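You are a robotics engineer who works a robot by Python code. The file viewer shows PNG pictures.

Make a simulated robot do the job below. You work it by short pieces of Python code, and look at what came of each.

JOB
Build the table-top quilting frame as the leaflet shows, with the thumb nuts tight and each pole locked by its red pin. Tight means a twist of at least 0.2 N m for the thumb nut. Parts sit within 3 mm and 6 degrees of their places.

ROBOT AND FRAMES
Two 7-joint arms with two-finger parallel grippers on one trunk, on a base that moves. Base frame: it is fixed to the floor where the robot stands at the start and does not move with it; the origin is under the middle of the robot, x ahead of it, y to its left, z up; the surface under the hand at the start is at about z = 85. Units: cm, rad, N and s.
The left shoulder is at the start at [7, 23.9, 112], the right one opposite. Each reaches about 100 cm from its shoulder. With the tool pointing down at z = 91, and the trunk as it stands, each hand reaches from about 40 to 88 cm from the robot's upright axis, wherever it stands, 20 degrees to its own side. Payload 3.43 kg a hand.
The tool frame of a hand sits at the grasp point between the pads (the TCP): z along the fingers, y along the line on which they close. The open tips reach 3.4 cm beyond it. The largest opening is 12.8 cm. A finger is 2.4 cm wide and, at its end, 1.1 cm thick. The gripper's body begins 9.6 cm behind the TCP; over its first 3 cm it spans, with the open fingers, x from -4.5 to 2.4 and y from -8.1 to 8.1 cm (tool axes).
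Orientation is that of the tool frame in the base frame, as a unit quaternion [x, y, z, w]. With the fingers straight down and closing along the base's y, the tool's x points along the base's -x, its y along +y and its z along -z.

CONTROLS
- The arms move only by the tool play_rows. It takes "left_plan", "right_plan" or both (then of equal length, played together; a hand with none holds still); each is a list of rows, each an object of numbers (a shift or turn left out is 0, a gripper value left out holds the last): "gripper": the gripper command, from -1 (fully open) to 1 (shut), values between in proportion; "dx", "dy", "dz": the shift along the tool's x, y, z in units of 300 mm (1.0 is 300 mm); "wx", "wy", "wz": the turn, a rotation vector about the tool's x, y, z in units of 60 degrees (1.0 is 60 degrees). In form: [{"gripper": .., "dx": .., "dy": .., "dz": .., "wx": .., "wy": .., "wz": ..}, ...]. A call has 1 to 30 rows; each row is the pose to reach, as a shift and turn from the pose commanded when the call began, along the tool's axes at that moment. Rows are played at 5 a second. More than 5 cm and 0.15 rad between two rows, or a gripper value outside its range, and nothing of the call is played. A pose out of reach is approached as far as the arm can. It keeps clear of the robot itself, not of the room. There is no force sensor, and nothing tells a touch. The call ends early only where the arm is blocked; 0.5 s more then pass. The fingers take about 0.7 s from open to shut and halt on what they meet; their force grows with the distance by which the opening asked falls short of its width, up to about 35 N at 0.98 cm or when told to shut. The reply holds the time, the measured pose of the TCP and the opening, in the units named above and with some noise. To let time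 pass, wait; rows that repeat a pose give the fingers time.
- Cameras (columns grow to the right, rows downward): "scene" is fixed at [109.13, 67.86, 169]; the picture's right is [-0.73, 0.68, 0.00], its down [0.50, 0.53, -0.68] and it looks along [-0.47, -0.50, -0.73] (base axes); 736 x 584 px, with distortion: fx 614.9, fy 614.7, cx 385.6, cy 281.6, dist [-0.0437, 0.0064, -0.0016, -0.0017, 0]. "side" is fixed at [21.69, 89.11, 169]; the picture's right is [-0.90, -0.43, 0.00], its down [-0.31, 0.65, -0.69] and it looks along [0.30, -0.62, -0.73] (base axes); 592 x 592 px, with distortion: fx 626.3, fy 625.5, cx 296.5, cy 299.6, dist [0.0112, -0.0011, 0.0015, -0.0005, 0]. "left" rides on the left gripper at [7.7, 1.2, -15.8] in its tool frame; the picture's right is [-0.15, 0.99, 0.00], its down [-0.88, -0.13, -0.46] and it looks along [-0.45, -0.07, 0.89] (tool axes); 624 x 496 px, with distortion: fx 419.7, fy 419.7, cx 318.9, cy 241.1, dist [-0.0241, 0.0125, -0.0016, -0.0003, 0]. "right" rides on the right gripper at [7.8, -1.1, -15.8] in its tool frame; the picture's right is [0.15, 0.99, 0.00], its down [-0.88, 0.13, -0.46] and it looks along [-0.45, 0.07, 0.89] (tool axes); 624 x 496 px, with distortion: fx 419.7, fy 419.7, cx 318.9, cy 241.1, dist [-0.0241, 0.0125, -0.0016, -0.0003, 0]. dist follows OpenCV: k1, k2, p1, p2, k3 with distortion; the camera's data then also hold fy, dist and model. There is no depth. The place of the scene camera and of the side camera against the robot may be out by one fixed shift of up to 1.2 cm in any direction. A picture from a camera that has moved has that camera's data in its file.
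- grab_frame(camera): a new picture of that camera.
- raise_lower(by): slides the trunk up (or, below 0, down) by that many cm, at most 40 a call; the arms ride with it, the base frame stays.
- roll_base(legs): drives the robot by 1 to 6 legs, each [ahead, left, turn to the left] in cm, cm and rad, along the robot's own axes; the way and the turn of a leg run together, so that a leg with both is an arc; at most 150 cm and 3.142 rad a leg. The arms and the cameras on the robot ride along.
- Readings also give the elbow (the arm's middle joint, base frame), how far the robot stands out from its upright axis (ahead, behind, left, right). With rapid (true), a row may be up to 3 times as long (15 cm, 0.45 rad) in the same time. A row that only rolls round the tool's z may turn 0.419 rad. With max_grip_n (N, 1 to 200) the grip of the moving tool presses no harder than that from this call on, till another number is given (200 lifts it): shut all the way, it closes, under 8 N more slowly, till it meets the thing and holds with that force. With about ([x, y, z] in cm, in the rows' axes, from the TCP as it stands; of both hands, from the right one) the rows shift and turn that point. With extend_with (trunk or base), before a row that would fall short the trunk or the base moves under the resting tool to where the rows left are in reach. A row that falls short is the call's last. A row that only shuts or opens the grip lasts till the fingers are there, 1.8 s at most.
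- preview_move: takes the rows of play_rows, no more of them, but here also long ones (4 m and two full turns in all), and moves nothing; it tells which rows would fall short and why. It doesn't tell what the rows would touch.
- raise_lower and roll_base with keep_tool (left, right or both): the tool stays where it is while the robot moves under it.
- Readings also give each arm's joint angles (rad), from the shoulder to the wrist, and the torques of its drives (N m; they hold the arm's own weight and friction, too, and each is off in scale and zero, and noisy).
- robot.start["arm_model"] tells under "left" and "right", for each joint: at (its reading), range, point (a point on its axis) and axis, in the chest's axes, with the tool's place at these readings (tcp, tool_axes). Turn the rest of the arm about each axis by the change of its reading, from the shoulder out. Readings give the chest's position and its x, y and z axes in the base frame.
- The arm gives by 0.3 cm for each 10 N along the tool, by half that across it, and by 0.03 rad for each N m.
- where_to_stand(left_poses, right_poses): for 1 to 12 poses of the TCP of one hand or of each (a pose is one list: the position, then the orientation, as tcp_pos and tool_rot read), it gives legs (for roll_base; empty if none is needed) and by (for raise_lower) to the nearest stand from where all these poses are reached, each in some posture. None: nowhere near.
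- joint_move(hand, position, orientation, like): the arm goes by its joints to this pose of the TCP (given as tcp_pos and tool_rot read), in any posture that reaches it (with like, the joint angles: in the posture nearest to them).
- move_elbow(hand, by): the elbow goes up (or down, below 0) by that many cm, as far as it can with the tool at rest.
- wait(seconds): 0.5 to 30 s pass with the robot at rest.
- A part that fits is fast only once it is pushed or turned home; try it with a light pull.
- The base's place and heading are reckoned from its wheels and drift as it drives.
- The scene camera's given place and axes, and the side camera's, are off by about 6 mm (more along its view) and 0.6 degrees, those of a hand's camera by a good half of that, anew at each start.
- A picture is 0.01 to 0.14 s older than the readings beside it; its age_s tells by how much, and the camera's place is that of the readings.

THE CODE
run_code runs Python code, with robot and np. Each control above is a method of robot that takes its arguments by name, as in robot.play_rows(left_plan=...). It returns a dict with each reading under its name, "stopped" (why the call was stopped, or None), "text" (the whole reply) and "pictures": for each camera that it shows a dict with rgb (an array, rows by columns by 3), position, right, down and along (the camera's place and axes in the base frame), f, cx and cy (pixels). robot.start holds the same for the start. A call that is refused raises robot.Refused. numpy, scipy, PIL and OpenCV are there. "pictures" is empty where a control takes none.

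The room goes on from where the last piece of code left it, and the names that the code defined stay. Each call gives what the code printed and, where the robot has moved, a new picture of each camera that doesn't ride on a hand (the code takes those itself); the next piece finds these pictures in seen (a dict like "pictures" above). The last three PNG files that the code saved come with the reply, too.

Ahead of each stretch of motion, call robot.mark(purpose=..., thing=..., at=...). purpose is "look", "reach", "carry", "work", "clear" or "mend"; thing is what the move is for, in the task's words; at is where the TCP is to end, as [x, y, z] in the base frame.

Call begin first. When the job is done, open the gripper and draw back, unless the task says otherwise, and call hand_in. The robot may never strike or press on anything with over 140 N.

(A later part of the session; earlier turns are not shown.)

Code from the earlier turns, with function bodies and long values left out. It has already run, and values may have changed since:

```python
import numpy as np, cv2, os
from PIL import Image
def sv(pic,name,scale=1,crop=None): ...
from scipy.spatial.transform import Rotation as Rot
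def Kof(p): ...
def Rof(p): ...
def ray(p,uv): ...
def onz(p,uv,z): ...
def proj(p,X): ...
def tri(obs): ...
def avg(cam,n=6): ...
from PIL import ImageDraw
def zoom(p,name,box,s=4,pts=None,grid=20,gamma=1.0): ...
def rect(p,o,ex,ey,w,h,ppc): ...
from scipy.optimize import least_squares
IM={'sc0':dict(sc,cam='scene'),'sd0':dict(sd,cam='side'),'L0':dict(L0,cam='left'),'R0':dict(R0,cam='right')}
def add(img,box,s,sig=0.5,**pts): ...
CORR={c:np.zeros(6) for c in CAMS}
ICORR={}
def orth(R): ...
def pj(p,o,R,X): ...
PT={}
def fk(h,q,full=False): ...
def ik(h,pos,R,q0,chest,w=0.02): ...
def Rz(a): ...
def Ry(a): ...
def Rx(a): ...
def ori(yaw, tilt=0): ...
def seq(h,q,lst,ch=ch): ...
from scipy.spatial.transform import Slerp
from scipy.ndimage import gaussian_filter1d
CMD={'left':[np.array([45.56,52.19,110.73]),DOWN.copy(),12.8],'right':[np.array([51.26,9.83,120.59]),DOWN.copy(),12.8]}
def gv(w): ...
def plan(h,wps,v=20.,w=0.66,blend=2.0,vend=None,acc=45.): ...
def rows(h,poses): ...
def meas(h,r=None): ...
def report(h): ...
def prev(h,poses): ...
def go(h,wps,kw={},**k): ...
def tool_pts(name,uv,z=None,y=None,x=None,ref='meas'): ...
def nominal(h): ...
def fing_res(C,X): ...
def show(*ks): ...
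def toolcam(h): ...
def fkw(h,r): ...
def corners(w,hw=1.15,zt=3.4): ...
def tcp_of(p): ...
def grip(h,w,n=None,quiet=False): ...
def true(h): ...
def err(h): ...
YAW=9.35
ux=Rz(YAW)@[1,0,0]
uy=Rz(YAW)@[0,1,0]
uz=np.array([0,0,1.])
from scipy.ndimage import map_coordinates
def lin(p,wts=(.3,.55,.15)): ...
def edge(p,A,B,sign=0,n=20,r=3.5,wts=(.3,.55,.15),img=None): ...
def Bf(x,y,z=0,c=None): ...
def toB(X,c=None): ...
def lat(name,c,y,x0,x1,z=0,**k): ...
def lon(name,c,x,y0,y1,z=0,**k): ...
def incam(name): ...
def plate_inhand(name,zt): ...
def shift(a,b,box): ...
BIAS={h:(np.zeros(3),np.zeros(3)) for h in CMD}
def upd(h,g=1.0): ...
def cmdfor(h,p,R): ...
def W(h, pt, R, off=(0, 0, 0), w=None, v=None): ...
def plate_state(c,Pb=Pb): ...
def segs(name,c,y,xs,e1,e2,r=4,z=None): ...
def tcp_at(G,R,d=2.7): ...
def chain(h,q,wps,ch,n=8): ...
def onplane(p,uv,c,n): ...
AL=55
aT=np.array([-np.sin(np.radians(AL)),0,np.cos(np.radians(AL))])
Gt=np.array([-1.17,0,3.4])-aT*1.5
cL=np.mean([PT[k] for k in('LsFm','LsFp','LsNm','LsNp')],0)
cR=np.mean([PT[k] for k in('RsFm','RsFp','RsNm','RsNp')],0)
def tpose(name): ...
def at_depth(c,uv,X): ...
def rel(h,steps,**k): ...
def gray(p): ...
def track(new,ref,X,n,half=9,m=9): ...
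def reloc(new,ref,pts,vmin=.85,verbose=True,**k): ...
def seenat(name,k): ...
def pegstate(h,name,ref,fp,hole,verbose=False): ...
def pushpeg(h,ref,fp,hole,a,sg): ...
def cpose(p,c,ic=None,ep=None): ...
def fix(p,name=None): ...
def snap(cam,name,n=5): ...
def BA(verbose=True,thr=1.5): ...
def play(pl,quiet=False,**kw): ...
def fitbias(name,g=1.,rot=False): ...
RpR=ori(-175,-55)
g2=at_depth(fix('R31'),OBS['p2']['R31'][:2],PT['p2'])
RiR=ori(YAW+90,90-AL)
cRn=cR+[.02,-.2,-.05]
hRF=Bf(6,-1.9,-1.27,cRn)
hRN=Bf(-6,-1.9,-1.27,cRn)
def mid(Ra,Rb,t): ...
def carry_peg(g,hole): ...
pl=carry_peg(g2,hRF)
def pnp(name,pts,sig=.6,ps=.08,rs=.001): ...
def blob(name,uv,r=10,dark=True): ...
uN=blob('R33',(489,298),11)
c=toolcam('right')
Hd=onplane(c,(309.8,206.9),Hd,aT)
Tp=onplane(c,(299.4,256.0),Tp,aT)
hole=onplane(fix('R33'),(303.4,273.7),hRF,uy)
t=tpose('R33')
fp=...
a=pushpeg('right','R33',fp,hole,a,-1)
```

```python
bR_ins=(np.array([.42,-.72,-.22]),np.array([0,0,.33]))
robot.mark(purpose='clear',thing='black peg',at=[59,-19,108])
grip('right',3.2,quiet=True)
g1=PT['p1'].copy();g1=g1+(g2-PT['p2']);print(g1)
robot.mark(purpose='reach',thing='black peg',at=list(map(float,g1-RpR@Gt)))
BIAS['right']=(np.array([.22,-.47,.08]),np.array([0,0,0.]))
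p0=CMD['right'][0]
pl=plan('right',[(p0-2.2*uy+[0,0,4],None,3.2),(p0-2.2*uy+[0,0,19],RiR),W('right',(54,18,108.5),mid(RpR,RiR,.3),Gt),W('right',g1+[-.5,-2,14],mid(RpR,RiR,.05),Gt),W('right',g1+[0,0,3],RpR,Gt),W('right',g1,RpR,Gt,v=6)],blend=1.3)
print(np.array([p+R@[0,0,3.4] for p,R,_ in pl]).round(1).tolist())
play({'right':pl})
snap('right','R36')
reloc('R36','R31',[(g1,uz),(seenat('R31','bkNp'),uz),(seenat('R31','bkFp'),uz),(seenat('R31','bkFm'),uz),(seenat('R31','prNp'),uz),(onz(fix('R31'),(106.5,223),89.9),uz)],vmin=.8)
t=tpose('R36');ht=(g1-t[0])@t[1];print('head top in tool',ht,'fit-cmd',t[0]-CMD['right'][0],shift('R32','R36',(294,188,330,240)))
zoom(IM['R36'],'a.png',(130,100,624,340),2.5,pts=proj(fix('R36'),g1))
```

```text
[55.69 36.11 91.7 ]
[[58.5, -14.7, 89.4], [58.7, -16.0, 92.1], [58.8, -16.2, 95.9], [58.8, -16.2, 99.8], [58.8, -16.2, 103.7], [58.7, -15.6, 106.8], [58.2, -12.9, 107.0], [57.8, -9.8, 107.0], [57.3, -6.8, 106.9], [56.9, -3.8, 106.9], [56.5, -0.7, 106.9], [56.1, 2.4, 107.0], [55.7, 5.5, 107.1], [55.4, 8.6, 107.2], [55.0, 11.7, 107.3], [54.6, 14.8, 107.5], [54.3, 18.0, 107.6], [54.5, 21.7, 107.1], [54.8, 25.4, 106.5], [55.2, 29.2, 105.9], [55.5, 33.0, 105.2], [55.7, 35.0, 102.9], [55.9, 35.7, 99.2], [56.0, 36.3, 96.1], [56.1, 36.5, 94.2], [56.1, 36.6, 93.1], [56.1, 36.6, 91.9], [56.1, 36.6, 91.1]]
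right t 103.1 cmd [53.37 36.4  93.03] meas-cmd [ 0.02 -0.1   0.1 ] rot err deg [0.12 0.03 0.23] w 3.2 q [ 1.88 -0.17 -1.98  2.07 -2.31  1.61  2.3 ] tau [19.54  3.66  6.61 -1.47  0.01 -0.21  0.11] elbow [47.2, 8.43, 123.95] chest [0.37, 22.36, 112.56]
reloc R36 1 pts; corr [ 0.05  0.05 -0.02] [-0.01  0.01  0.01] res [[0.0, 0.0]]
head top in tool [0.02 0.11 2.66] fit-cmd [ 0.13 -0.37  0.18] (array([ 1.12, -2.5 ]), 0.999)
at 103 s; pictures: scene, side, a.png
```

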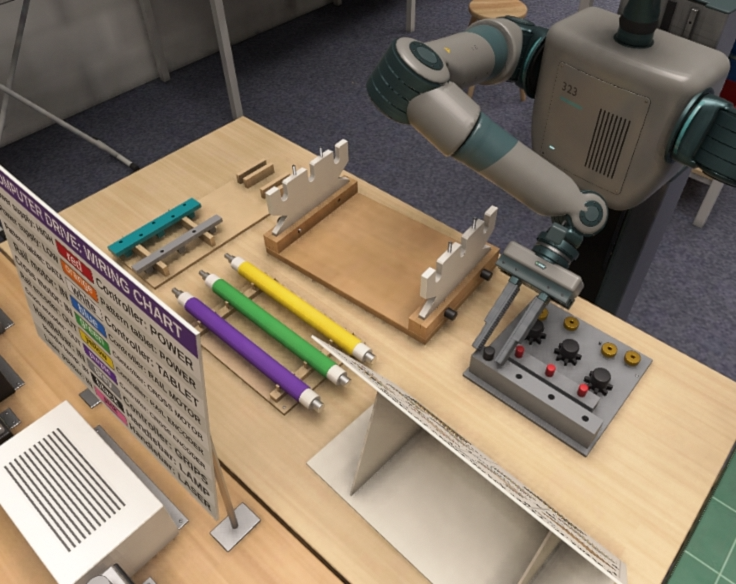

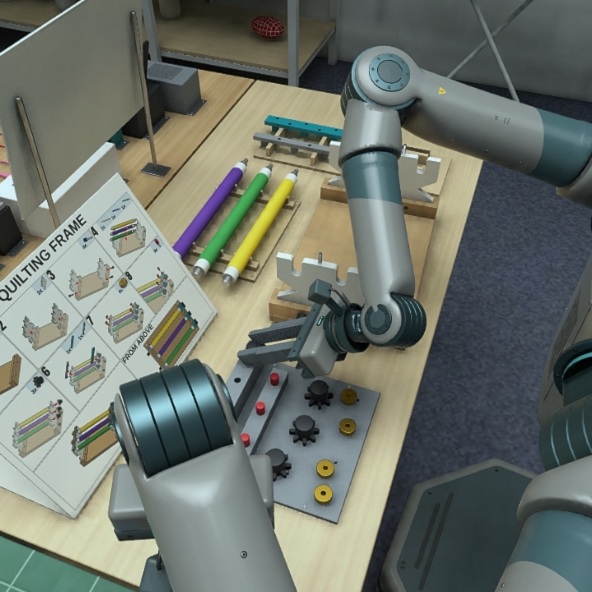

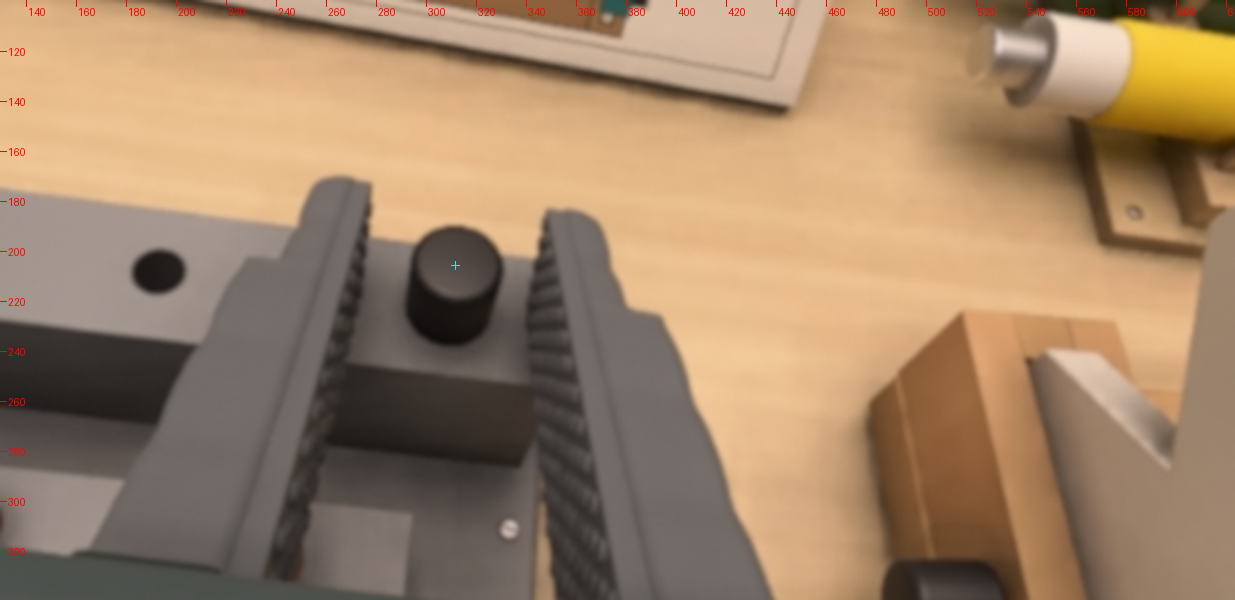

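```python
grip('right',0,quiet=True)
Hd=np.array([.04,0,2.62]);Tp=Hd+5.6*aT
BIAS['right']=(np.array([.4,-.72,-.25]),np.array([0,0,.2]))
hRN2=hole-12*ux
robot.mark(purpose='carry',thing='black peg',at=[46.9,-17.9,90.9])
play({'right':carry_peg(g1,hRN2)})
snap('right','R37');sv(IM['R37'],'a.png',1.5)
zoom(IM['R37'],'b.png',(270,185,340,295),9,gamma=.7,grid=10,pts=np.r_[proj(fix('R37'),[hRN2]),proj(toolcam('right'),[Hd,Tp])])
zoom(IM['R37'],'c.png',(380,220,470,330),7,gamma=.7,grid=10,pts=proj(fix('R37'),[Bf(-12.3,-1.9,0,cRn)]))
```

```text
right t 110.2 cmd [ 47.75 -23.27  90.95] meas-cmd [ 0.26 -0.17 -0.14] rot err deg [-0.15 -0.2   0.06] w 1.62 q [ 1.55  1.42 -1.61  1.72 -0.98  1.44  1.65] tau [13.22  1.54  9.74  0.08  0.72 -0.26 -0.07] elbow [16.98, -43.61, 112.37] chest [0.3, 21.93, 112.71]
at 110 s; pictures: scene, side, a.png, b.png, c.png
```

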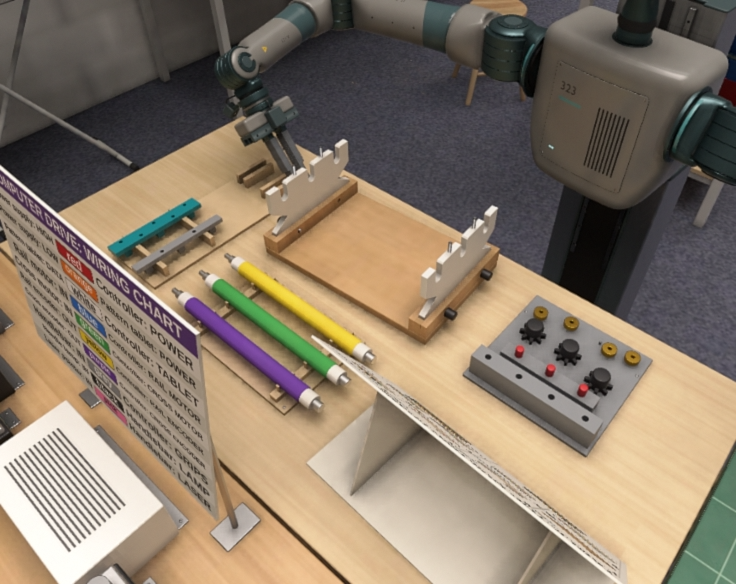

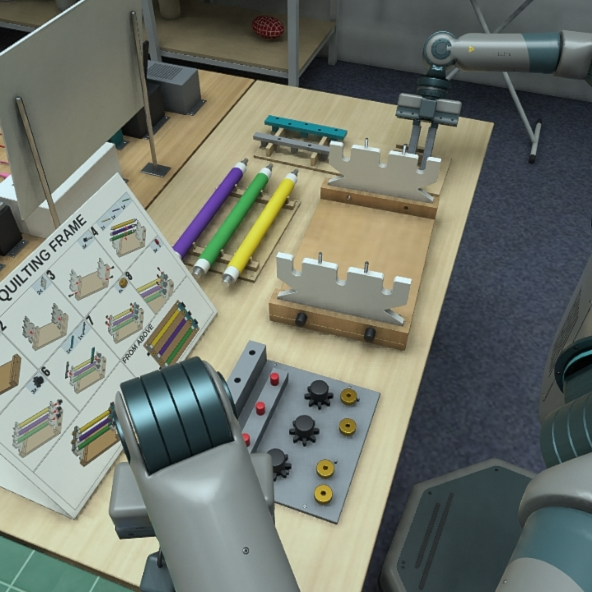

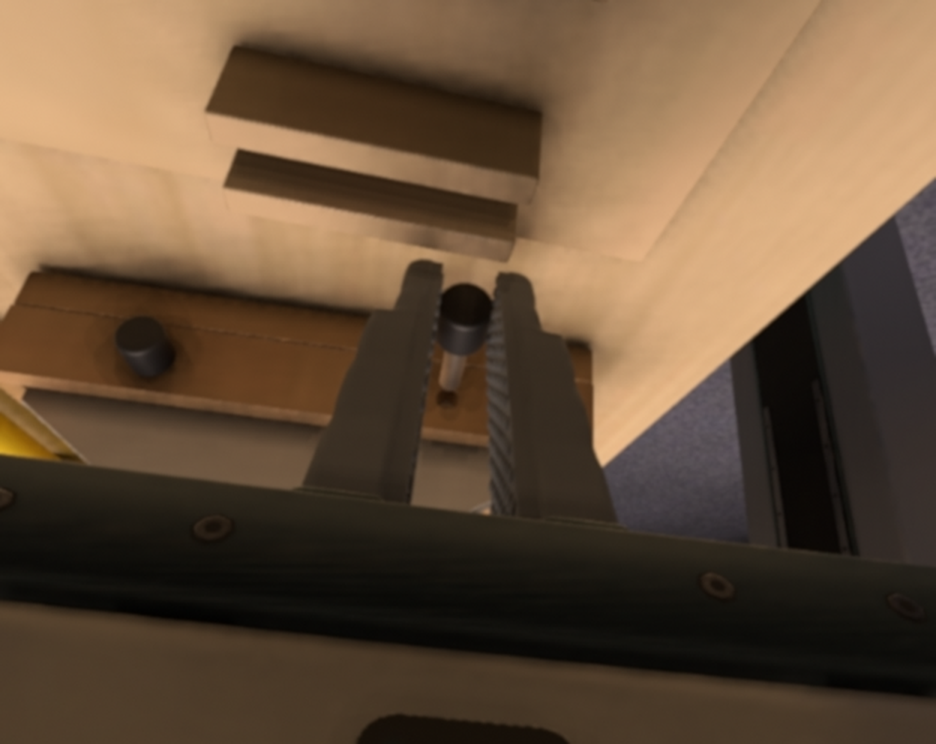

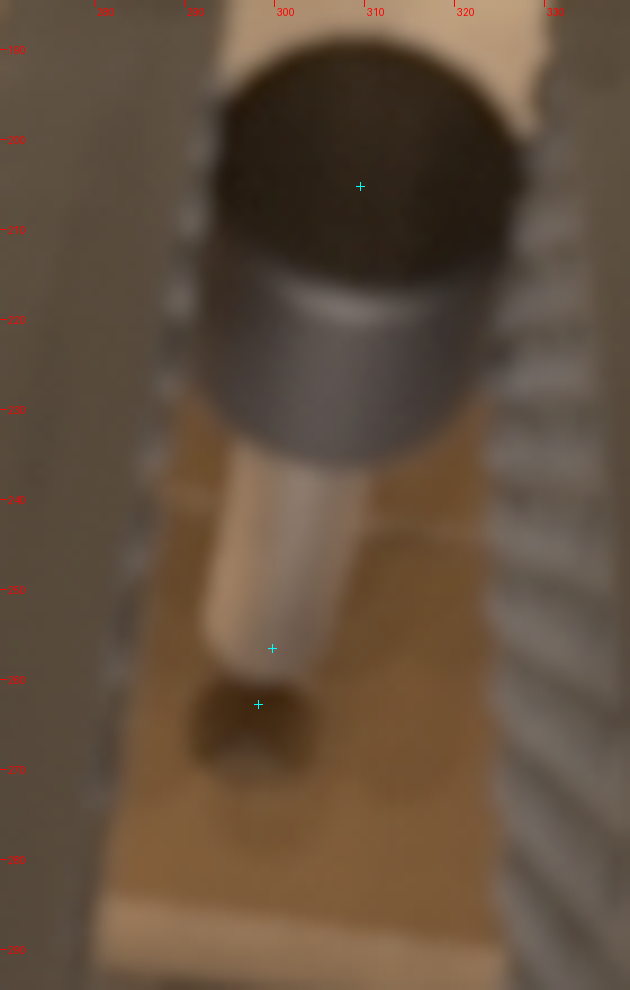

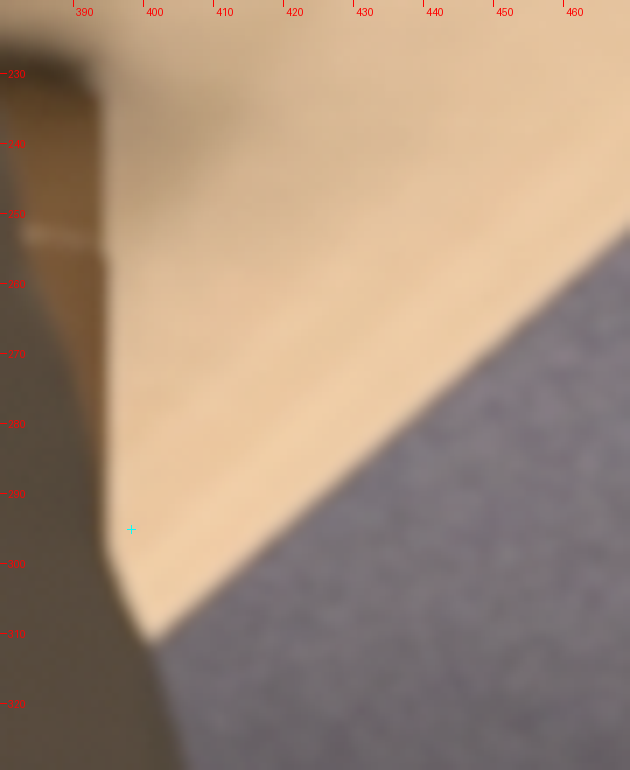

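```python
ICORR['R37']=ICORR['R33'].copy()
Hd=onplane(c,(310,203.9),Hd,aT);Tp=onplane(c,(298.6,254.5),Tp,aT);print(Hd,Tp,(Tp-Hd)/np.linalg.norm(Tp-Hd))
hole=onplane(fix('R37'),(297.6,266.0),hRN2,uy);print(toB(hole,hRN2))
t=tpose('R37');a=toB(t[0]+t[1]@Tp,hole);print('tip',a,'head',toB(t[0]+t[1]@Hd,hole))
fp=[(onplane(fix('R37'),uv,hole+d*uy,uy),uy) for uv,d in(((93,224),-1.8),((24,182),0),((392,230),0),((19,260),1.3),((104,243),-.3))]+[(onz(fix('R37'),uv,87.6),uz) for uv in((150,124),(342,136))]
rel('right',[(-a[0],.5,-a[2]),(-a[0],-.3-a[1],-a[2])])
a=pegstate('right','R38','R37',fp,hole,True)
zoom(IM['R38'],'b.png',(270,185,340,295),7,gamma=.7,grid=10,pts=np.r_[proj(fix('R38'),[hole]),proj(toolcam('right'),[Hd,Tp])])
if abs(a[0])<.15 and abs(a[2])<.15:
    robot.mark(purpose='work',thing='black peg',at=[46.9,-17.9,90.9])
    a=pushpeg('right','R37',fp[:5],hole,a,-1)
    zoom(IM['tmp'],'a.png',(260,170,360,300),7,gamma=.7,grid=10)
    snap('side','sd39');zoom(IM['sd39'],'c.png',(310,140,450,230),7,grid=10)
```

```text
[0.08 0.01 2.68] [-4.48 -0.08  5.93] [-0.81 -0.02  0.58]
[ 0.03  0.   -0.02]
tip [ 0.06 -1.39 -0.1 ] head [-0.02 -6.99 -0.03]
right t 111.2 cmd [ 47.51 -22.21  91.05] meas-cmd [ 0.22 -0.31 -0.3 ] rot err deg [-0.16 -0.04  0.11] w 1.62 q [ 1.55  1.42 -1.61  1.75 -0.98  1.42  1.68] tau [13.16  1.11  9.93 -0.15  0.84 -0.27 -0.05] elbow [16.91, -43.94, 112.27] chest [0.3, 21.93, 112.71]
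reloc R38 3 pts; corr [ 0.08 -0.35 -0.15] [0.05 0.01 0.01] res [[0.2, -0.1], [0.1, -0.1], [-0.4, 0.0]]
R38 tip [-0.01 -0.27 -0.12] fit-cmd [ 0.28 -0.84 -0.36] rot [-0.05 -0.21  0.2 ]
right t 112.2 cmd [ 47.36 -21.24  91.17] meas-cmd [ 0.33 -0.28 -0.25] rot err deg [-0.06  0.02  0.22] w 1.62 q [ 1.55  1.42 -1.6   1.78 -0.98  1.41  1.7 ] tau [14.25  1.32 10.77 -0.29  1.53 -0.36 -0.06] elbow [17.33, -43.71, 112.18] chest [0.31, 21.93, 112.71]
tmp tip [-0.    0.68  0.02] fit-cmd [ 0.28 -0.86 -0.35] rot [-0.08  0.04  0.21]
right t 113.2 cmd [ 47.17 -20.04  91.17] meas-cmd [ 0.16 -0.49 -0.25] rot err deg [-0.09  0.04  0.13] w 1.63 q [ 1.54  1.42 -1.6   1.82 -0.99  1.39  1.74] tau [14.19  0.78 11.03  1.42  1.94 -0.07 -0.05] elbow [17.33, -43.71, 112.18] chest [0.35, 21.9, 112.71]
tmp tip [0.   1.83 0.03] fit-cmd [ 0.27 -0.93 -0.33] rot [-0.1  -0.03  0.05]
right t 114.6 cmd [ 46.81 -17.88  91.17] meas-cmd [ 0.43 -0.43 -0.29] rot err deg [-0.06  0.02  0.22] w 1.63 q [ 1.54  1.41 -1.59  1.87 -1.    1.36  1.79] tau [15.98  0.49 12.26  1.41  2.49 -0.52  0.02] elbow [17.34, -43.76, 112.5] chest [0.46, 21.92, 112.49]
tmp tip [0.07 3.85 0.01] fit-cmd [ 0.35 -1.1  -0.34] rot [-0.18  0.07  0.09]
at 115 s; pictures: scene, side, b.png, a.png, c.png
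```

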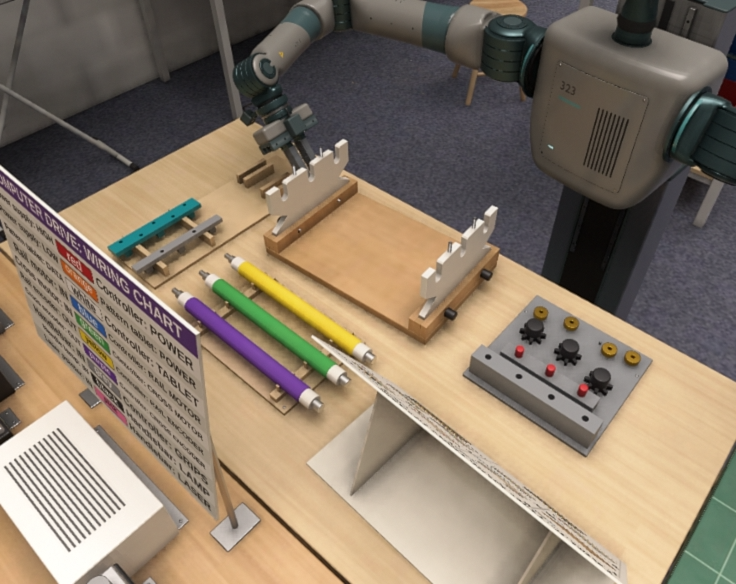

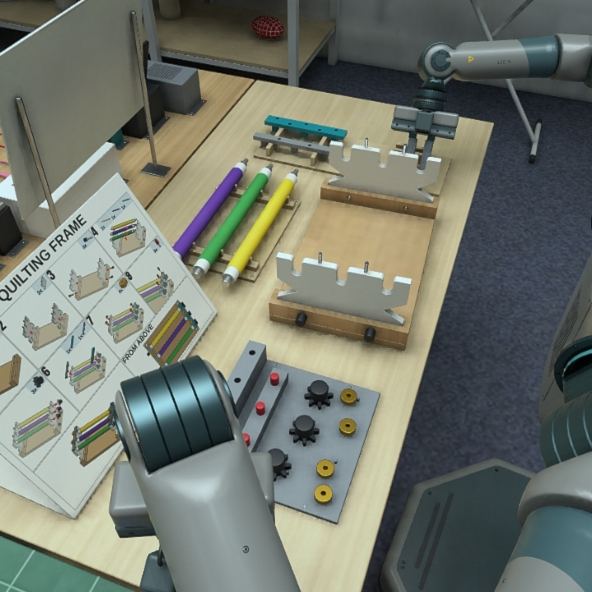

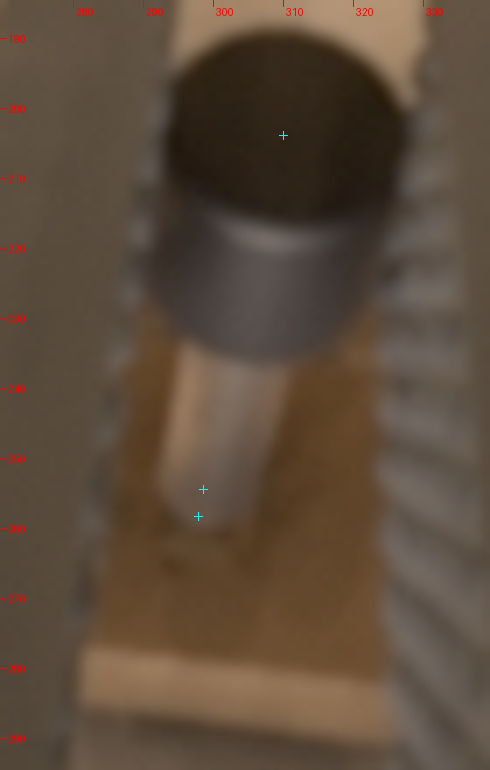

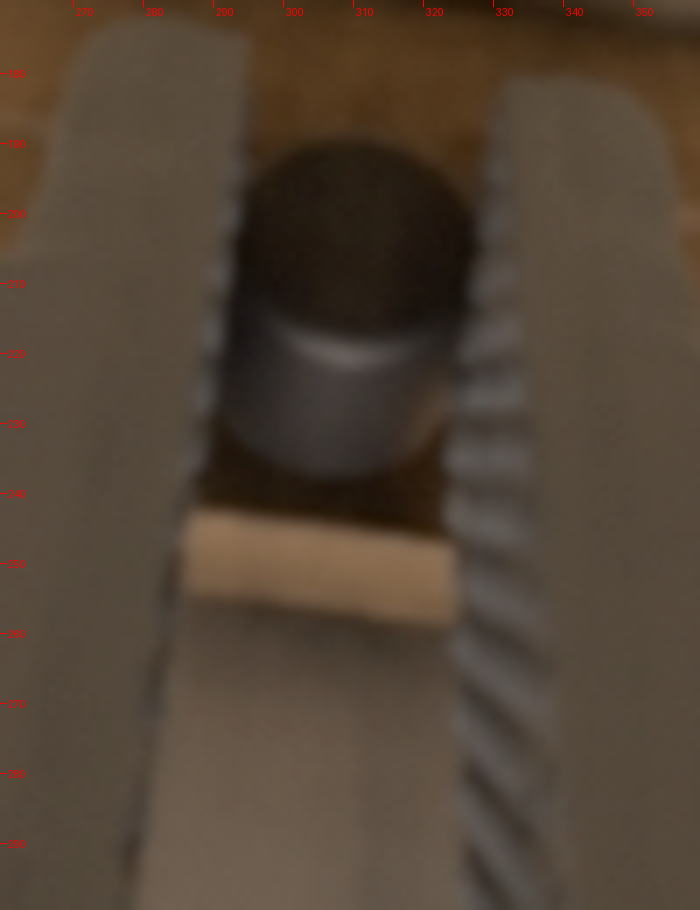

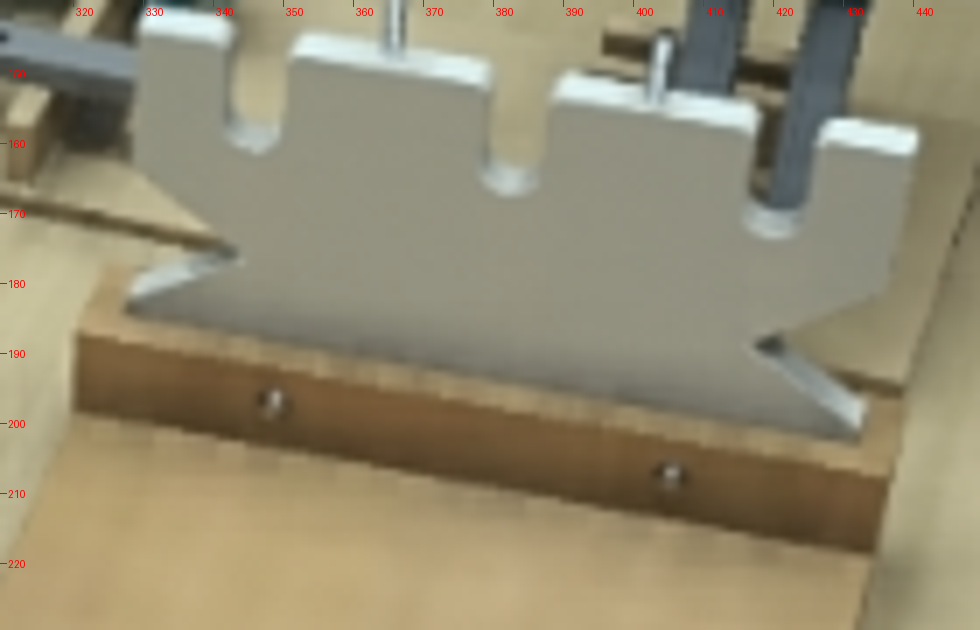

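```python
def chroma(p,c_):
    a=(p['rgb']/255.)**2.2;s=a.sum(2)+.02;r,g,b=a[...,0]/s,a[...,1]/s,a[...,2]/s
    return {'y':-b,'g':g-r,'p':b-g}[c_]
def fit_pole(c_,names,c0,yaw,rad=1.35,span=(-13,13),free=(0,1,2,3,4),verbose=True,it=3,skip=None,rr=4):
    """axis through c0 (+ across, up), yaw, pitch, radius from the silhouettes"""
    x=np.array([0,0,yaw,0,rad],float);c0=np.array(c0,float)
    def axis(x):
        a=Rz(x[2])@Rx(x[3])@[0,1,0];return c0+x[0]*(Rz(yaw)@[1,0,0])+x[1]*uz,a
    for k in range(it):
        c,a=axis(x);E=[]
        for n in names:
            p=fix(n);v=c-p['position'];w=np.cross(a,v);w/=np.linalg.norm(w);img=chroma(p,c_)
            for sg in(1,-1):
                A,B=c+a*span[0]+sg*w*x[4],c+a*span[1]+sg*w*x[4]
                X=np.linspace(A,B,30);uv=proj(p,X);ins=proj(p,X-sg*w*.6);out=proj(p,X+sg*w*.6)
                H,Wd=img.shape;ok=(uv[:,0]>8)&(uv[:,0]<Wd-8)&(uv[:,1]>8)&(uv[:,1]<H-8)
                e=edge(p,A,B,n=30,r=rr if k==0 else 2,img=img)
                sm=lambda q:map_coordinates(img,[q[:,1],q[:,0]],order=1,mode='nearest')
                ok&=(sm(ins)-sm(out)>{'y':.06,'g':.25,'p':.25}[c_])
                E.append((p,ray(p,e[ok]) if ok.any() else np.zeros((0,3)),n))
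        def f(z):
            xx=x.copy();xx[list(free)]=z;c,a=axis(xx);o=[]
            for p,d,_ in E:
                nn=np.cross(d,a);nn/=np.linalg.norm(nn,axis=1)[:,None]+1e-9
                o.append((np.abs(nn@(c-p['position']))-xx[4])*p['f']/np.linalg.norm(c-p['position']))
            return np.concatenate(o)
        s=least_squares(f,x[list(free)],loss='soft_l1',f_scale=.3);x[list(free)]=s.x
    c,a=axis(x)
    if verbose:print(c_,'c',c,'yaw %.2f pitch %.2f r %.2f'%tuple(x[2:]),'n',[len(d) for _,d,_ in E],'med %.2f'%np.median(np.abs(s.fun)))
    return c,a,x[4]
POLE={}
for c_ in 'ygp':
    c0=(PT[c_+'E']+PT[c_+'T'])/2;POLE[c_]=fit_pole(c_,['R29','R0','sc29','sd29'],c0+[0,.7,0],5.7)
def strip(name,c,a,s0,s1,h=2,ppc=40):
    p=fix(name);v=c-p['position'];w=np.cross(a,v);w/=np.linalg.norm(w)
    im=Image.fromarray(rect(p,c+a*s0-w*h,a,w,s1-s0,2*h,ppc));d=ImageDraw.Draw(im)
    for s in np.arange(np.ceil(s0*2)/2,s1,.5):
        x=(s-s0)*ppc;d.line([x,0,x,10 if s%1==0 else 5],fill=(255,0,0))
        if s%1==0:d.text((x+2,10),'%d'%s,fill=(255,0,0))
    return np.array(im)
rowsI=[np.concatenate([strip(n,*POLE[c_][:2],-20.5,-13.5,ppc=80),strip(n,*POLE[c_][:2],13.5,20.5,ppc=80)],1) for n,c_ in(('R29','y'),('R29','g'),('R29','p'),('R0','g'))]
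sv(np.concatenate(rowsI,0),'a.png')
```

```text
y c [70.36  4.91 88.13] yaw 5.49 pitch -0.24 r 1.64 n [30, 30, 30, 30, 30, 30, 18, 25] med 0.41
g c [76.33  5.51 88.24] yaw 5.66 pitch 0.04 r 1.41 n [30, 30, 30, 30, 30, 30, 30, 30] med 0.20
p c [82.3   6.03 88.24] yaw 5.70 pitch 0.07 r 1.36 n [30, 30, 30, 30, 30, 30, 30, 30] med 0.20
at 115 s; pictures: a.png
```

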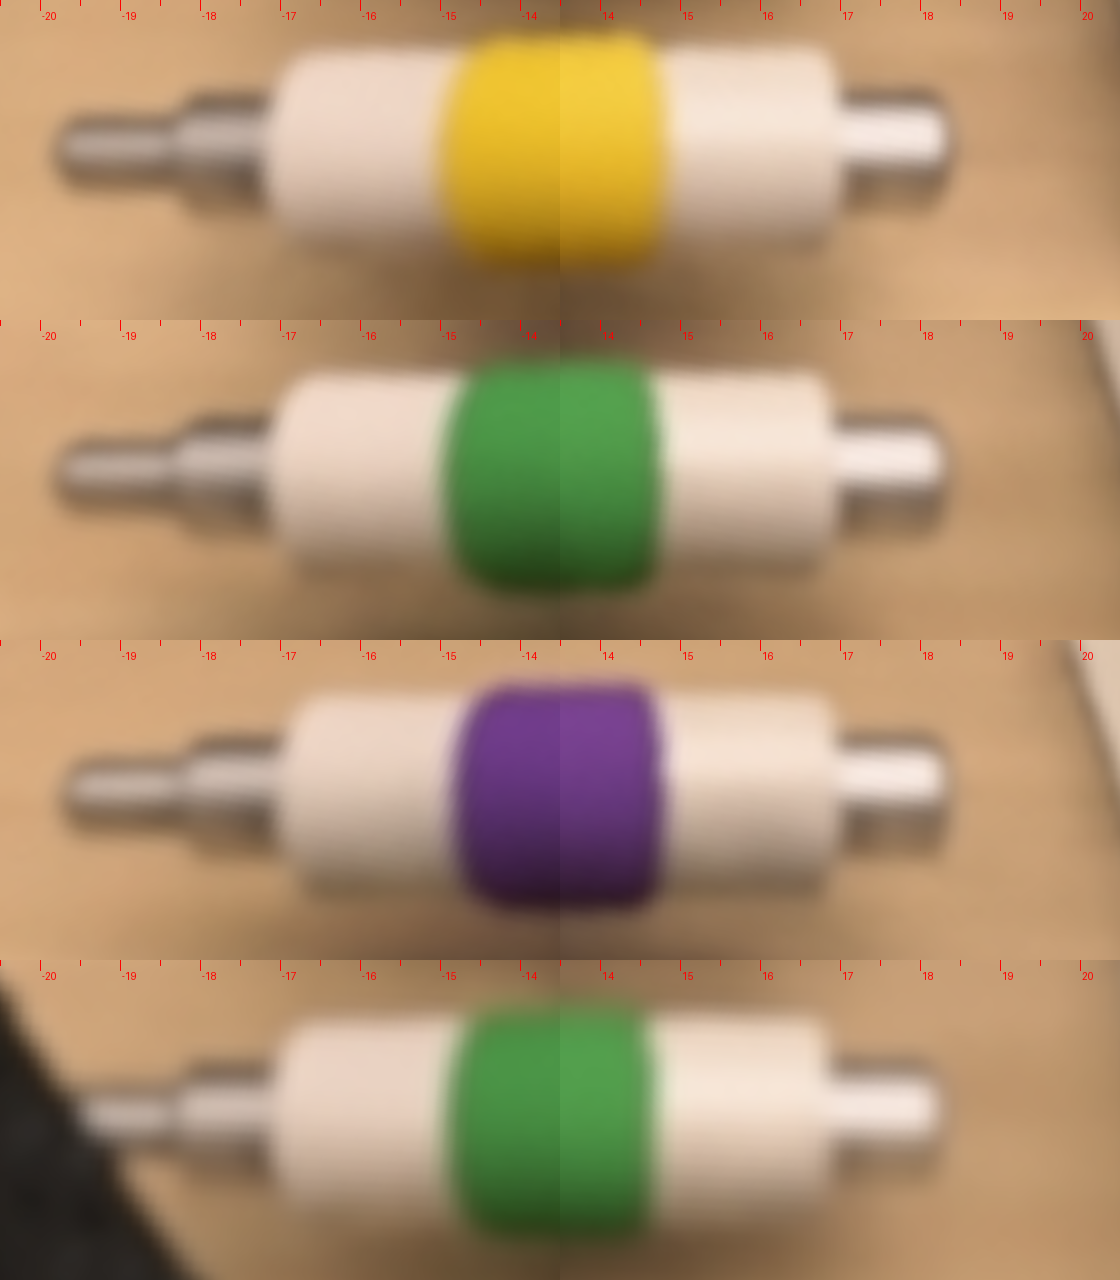

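```python
snap('scene','sc40',8);snap('side','sd40',8)
print('since R29: right plate top',shift('sc29','sc40',(264,180,286,196)),shift('sd29','sd40',(326,138,344,152)),'left',shift('sc29','sc40',(418,264,440,284)),shift('sd29','sd40',(392,274,414,288)),'rails',shift('sc29','sc40',(262,225,290,255)),shift('sc29','sc40',(405,322,432,346)))
cLn=cL+[.02,-.2,0]
ZT=99.87
def topedges(name,c,xs,r=3,ys=(-.6,.6)):
    cc=np.r_[c[:2],ZT]
    for y in ys:
        p=fix(name);E=np.concatenate([edge(p,Bf(a,y,0,cc),Bf(b,y,0,cc),r=r,n=8) for a,b in xs]);b=toB(onz(p,E,ZT),cc)
        print(name,'y',np.median(b[:,1]).round(3),b[:,1].reshape(-1,8).mean(1).round(2))
topedges('R29',cLn,[(10.6,8.9),(6.2,4.9),(2.6,1.4)],r=4)
topedges('R29',cRn,[(10.6,8.9),(6.2,4.9),(2.6,1.4)],r=4)
allx=[(10.6,8.9),(6.2,4.6),(2.9,1.4),(-1.4,-2.9),(-4.6,-6.2),(-8.9,-10.6)]
for n in('sc40','sd40'):
    topedges(n,cLn,allx,r=1.5);topedges(n,cRn,allx[:4],r=1.5)
def platepts(c): return [Bf(x,y,0,np.r_[c[:2],ZT]) for x in(-11,-8.55,-6.45,-1.05,1.05,6.45,8.55,11) for y in(-.6,.6)]+[Bf(x,0,2.15,np.r_[c[:2],ZT]) for x in(-3.75,3.75)]
zoom(IM['R29'],'a.png',(490,180,624,390),5,pts=proj(fix('R29'),platepts(cRn)))
zoom(IM['R29'],'b.png',(50,130,184,330),5,pts=proj(fix('R29'),platepts(cLn)))
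zoom(IM['sd40'],'c.png',(270,130,450,300),6,pts=proj(fix('sd40'),platepts(cLn)+platepts(cRn)))
```

```text
since R29: right plate top (array([-0.25,  0.25]), 0.934) (array([-0.12,  0.  ]), 0.994) left (array([0., 0.]), 0.979) (array([ 0.  , -0.12]), 0.944) rails (array([0.  , 0.12]), 0.996) (array([0., 0.]), 0.994)
R29 y -0.672 [-0.68 -0.67 -0.67]
R29 y 0.47 [0.47 0.47 0.47]
R29 y -0.694 [-0.71 -0.69 -0.68]
R29 y 0.486 [0.47 0.49 0.49]
sc40 y -0.508 [-0.52 -0.51 -0.47 -0.51 -0.51 -0.51]
sc40 y 0.657 [0.65 0.66 0.65 0.66 0.66 0.66]
sc40 y -0.521 [-0.55 -0.51 -0.54 -0.52]
sc40 y 0.653 [0.64 0.66 0.66 0.65]
sd40 y -0.531 [-0.54 -0.54 -0.55 -0.52 -0.53 -0.53]
sd40 y 0.646 [0.64 0.65 0.65 0.64 0.66 0.64]
sd40 y -0.6 [-0.6  -0.57 -0.6  -0.58]
sd40 y 0.635 [0.63 0.65 0.62 0.6 ]
at 115 s; pictures: a.png, b.png, c.png
```

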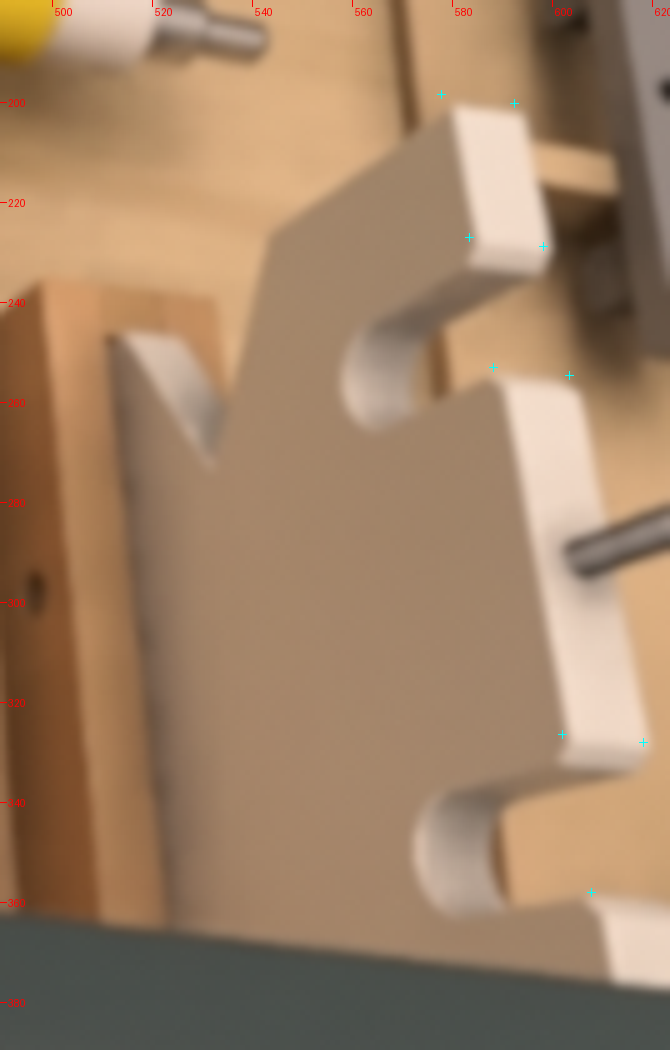

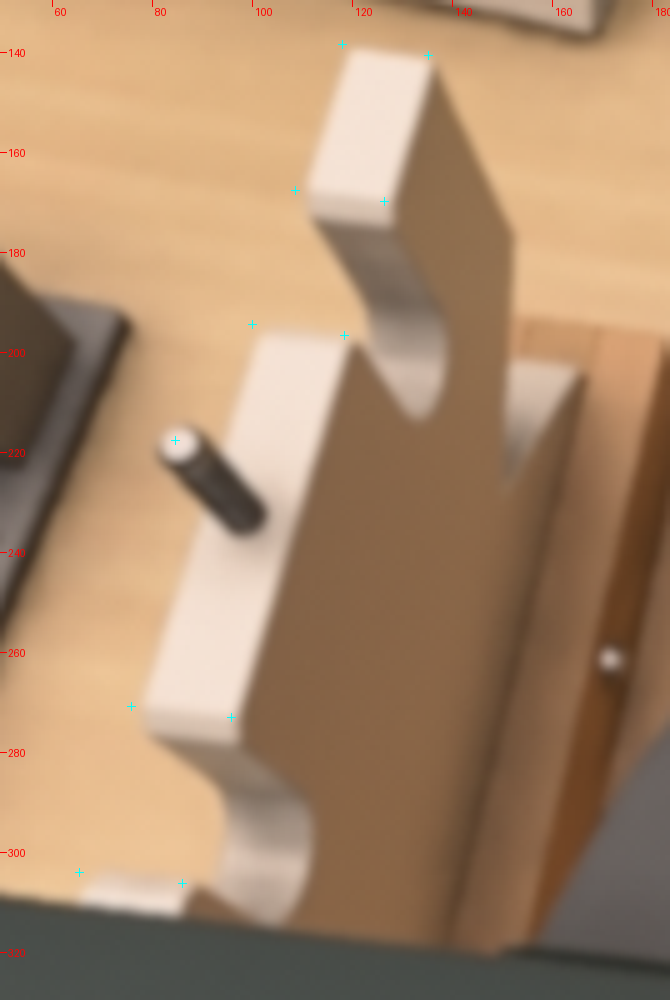

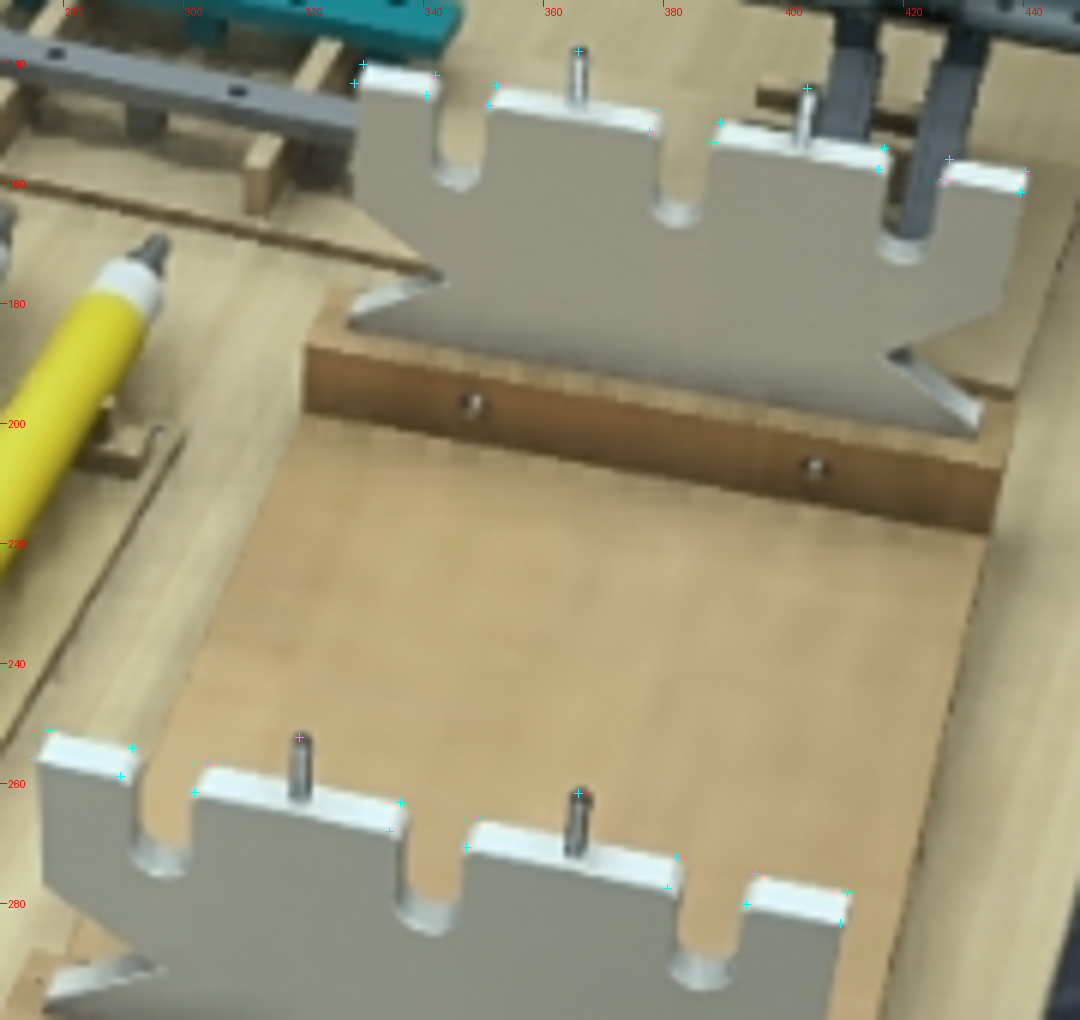

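```python
ZT=99.8
PLc=np.r_[Bf(-.07,-.05,0,cLn)[:2],ZT];PRc=np.r_[Bf(-.07,-.05,0,cRn)[:2],ZT];FC=(PLc+PRc)/2;print(FC,np.linalg.norm(PLc-PRc),np.degrees(np.arctan2(-(PLc-PRc)[0],(PLc-PRc)[1])))
for uv,cc in(((432,935),PLc),((160,877),PLc),((700,990),PLc),((678,227),PRc),((903,264),PRc)):
    print('notch bottom',toB(onplane(fix('sd40'),(270+uv[0]/6-.5,130+uv[1]/6-.5),Bf(0,.6,0,cc),uy),cc))
def chroma(p,c_):
    a=(p['rgb']/255.)**1.6;r,g,b=a[...,0],a[...,1],a[...,2];s=r+g+b+.03
    return {'y':(g-2.2*b+.3*r)/s*.6,'g':(g-r)/s,'p':(b-g)/s}[c_]
def fit_s(c_,name,c,a,rad=1.4,ends=(-1,1),ang=(-35,-15,0,15,35)):
    p=fix(name);img=chroma(p,c_);out=[]
    for e in ends:
        v=p['position']-(c+a*e*14.4);v-=a*(v@a);v/=np.linalg.norm(v);w=np.cross(a,v);ss=np.arange(13,16.01,.02);r_=[]
        for th in np.radians(ang):
            uv=proj(p,c+np.outer(ss*e,a)+(rad-.05)*(v*np.cos(th)+w*np.sin(th)));pr=map_coordinates(img,[uv[:,1],uv[:,0]],order=3)
            g=gaussian_filter1d(pr,6,order=1);r_.append(e*ss[np.argmin(g)])
        out.append(np.median(r_))
    return np.array(out)
for c_ in 'ygp':
    POLE[c_]=fit_pole(c_,['R29','R0','sc29','sd29'],POLE[c_][0],5.7)
    print([ (n,fit_s(c_,n,*POLE[c_][:2]).round(2).tolist()) for n in('R29','sc40','sd40')])
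robot.mark(purpose='clear',thing='black peg',at=[47.5,-20,107])
play({'right':[(CMD['right'][0]-.1*uy,CMD['right'][1],3.2)]},quiet=True)
gy=np.array([70.37,4.9,88.24]);Gp=np.array([0,0,2.0]);Rg=ori(95.7)
robot.mark(purpose='reach',thing='yellow pole',at=[70.4,4.9,90.2])
BIAS['right']=(np.array([.2,-.5,-.05]),np.zeros(3))
p0=CMD['right'][0]
pl=plan('right',[(p0-2.2*uy+[0,0,4],None,3.2),(p0-2.2*uy+[3,0,17.5],ori(98,22)),W('right',(67,1,106),ori(96,3),Gp,w=4.6),W('right',gy+[0,0,5],Rg,Gp)],blend=1.8)
print(np.array([p+R@[0,0,3.4] for p,R,_ in pl]).round(1).tolist())
play({'right':pl});snap('right','R41')
zoom(IM['R41'],'a.png',(0,0,624,360),2,pts=proj(fix('R41'),[POLE[c_][0]+s*POLE[c_][1]+[0,0,1.4] for c_ in 'ygp' for s in(-10,-5,0,5,10)]+[PT['prNm'],PT['prNp']]),grid=50)
```

```text
[49.57  4.13 99.8 ] 34.598683163059846 9.249434452979411
notch bottom [-0.22  0.6  -3.5 ]
notch bottom [ 7.51  0.6  -3.45]
notch bottom [-7.61  0.6  -3.46]
notch bottom [-0.16  0.6  -3.42]
notch bottom [-7.67  0.6  -3.38]
y c [70.36  4.91 88.16] yaw 5.56 pitch -0.13 r 1.59 n [30, 30, 30, 30, 30, 30, 18, 25] med 0.39
[('R29', [-14.4, 14.56]), ('sc40', [-14.28, 14.68]), ('sd40', [-14.26, 14.66])]
g c [76.33  5.51 88.22] yaw 5.66 pitch 0.02 r 1.41 n [30, 30, 30, 30, 30, 30, 30, 30] med 0.20
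[('R29', [-14.32, 14.44]), ('sc40', [-14.16, 14.64]), ('sd40', [-14.14, 14.66])]
p c [82.3   6.03 88.22] yaw 5.70 pitch 0.03 r 1.37 n [30, 30, 30, 30, 30, 30, 30, 30] med 0.18
[('R29', [-14.24, 14.52]), ('sc40', [-14.12, 14.72]), ('sd40', [-14.1, 14.7])]
[[46.6, -16.7, 89.6], [46.9, -17.9, 92.2], [47.7, -18.4, 95.8], [48.5, -18.6, 99.3], [49.4, -18.7, 102.9], [50.8, -17.8, 105.2], [53.0, -15.2, 105.3], [55.3, -12.4, 105.2], [57.7, -9.5, 105.1], [60.0, -6.7, 105.0], [62.3, -3.9, 104.8], [64.7, -1.0, 104.7], [66.7, 1.4, 103.8], [67.8, 2.7, 100.9], [68.7, 3.8, 97.4], [69.5, 4.6, 94.5], [70.0, 5.2, 92.7], [70.2, 5.4, 91.9]]
right t 119.4 cmd [70.17  5.4  95.29] meas-cmd [ 0.27 -0.04  0.05] rot err deg [-0.08  0.08  0.05] w 4.58 q [ 1.75  0.48 -1.7   1.37 -1.41  1.56  2.35] tau [29.71 -0.88  9.33 -1.53 -0.13 -0.23  0.04] elbow [46.21, -18.65, 118.66] chest [0.46, 22.14, 112.45]
at 119 s; pictures: scene, side, a.png
```

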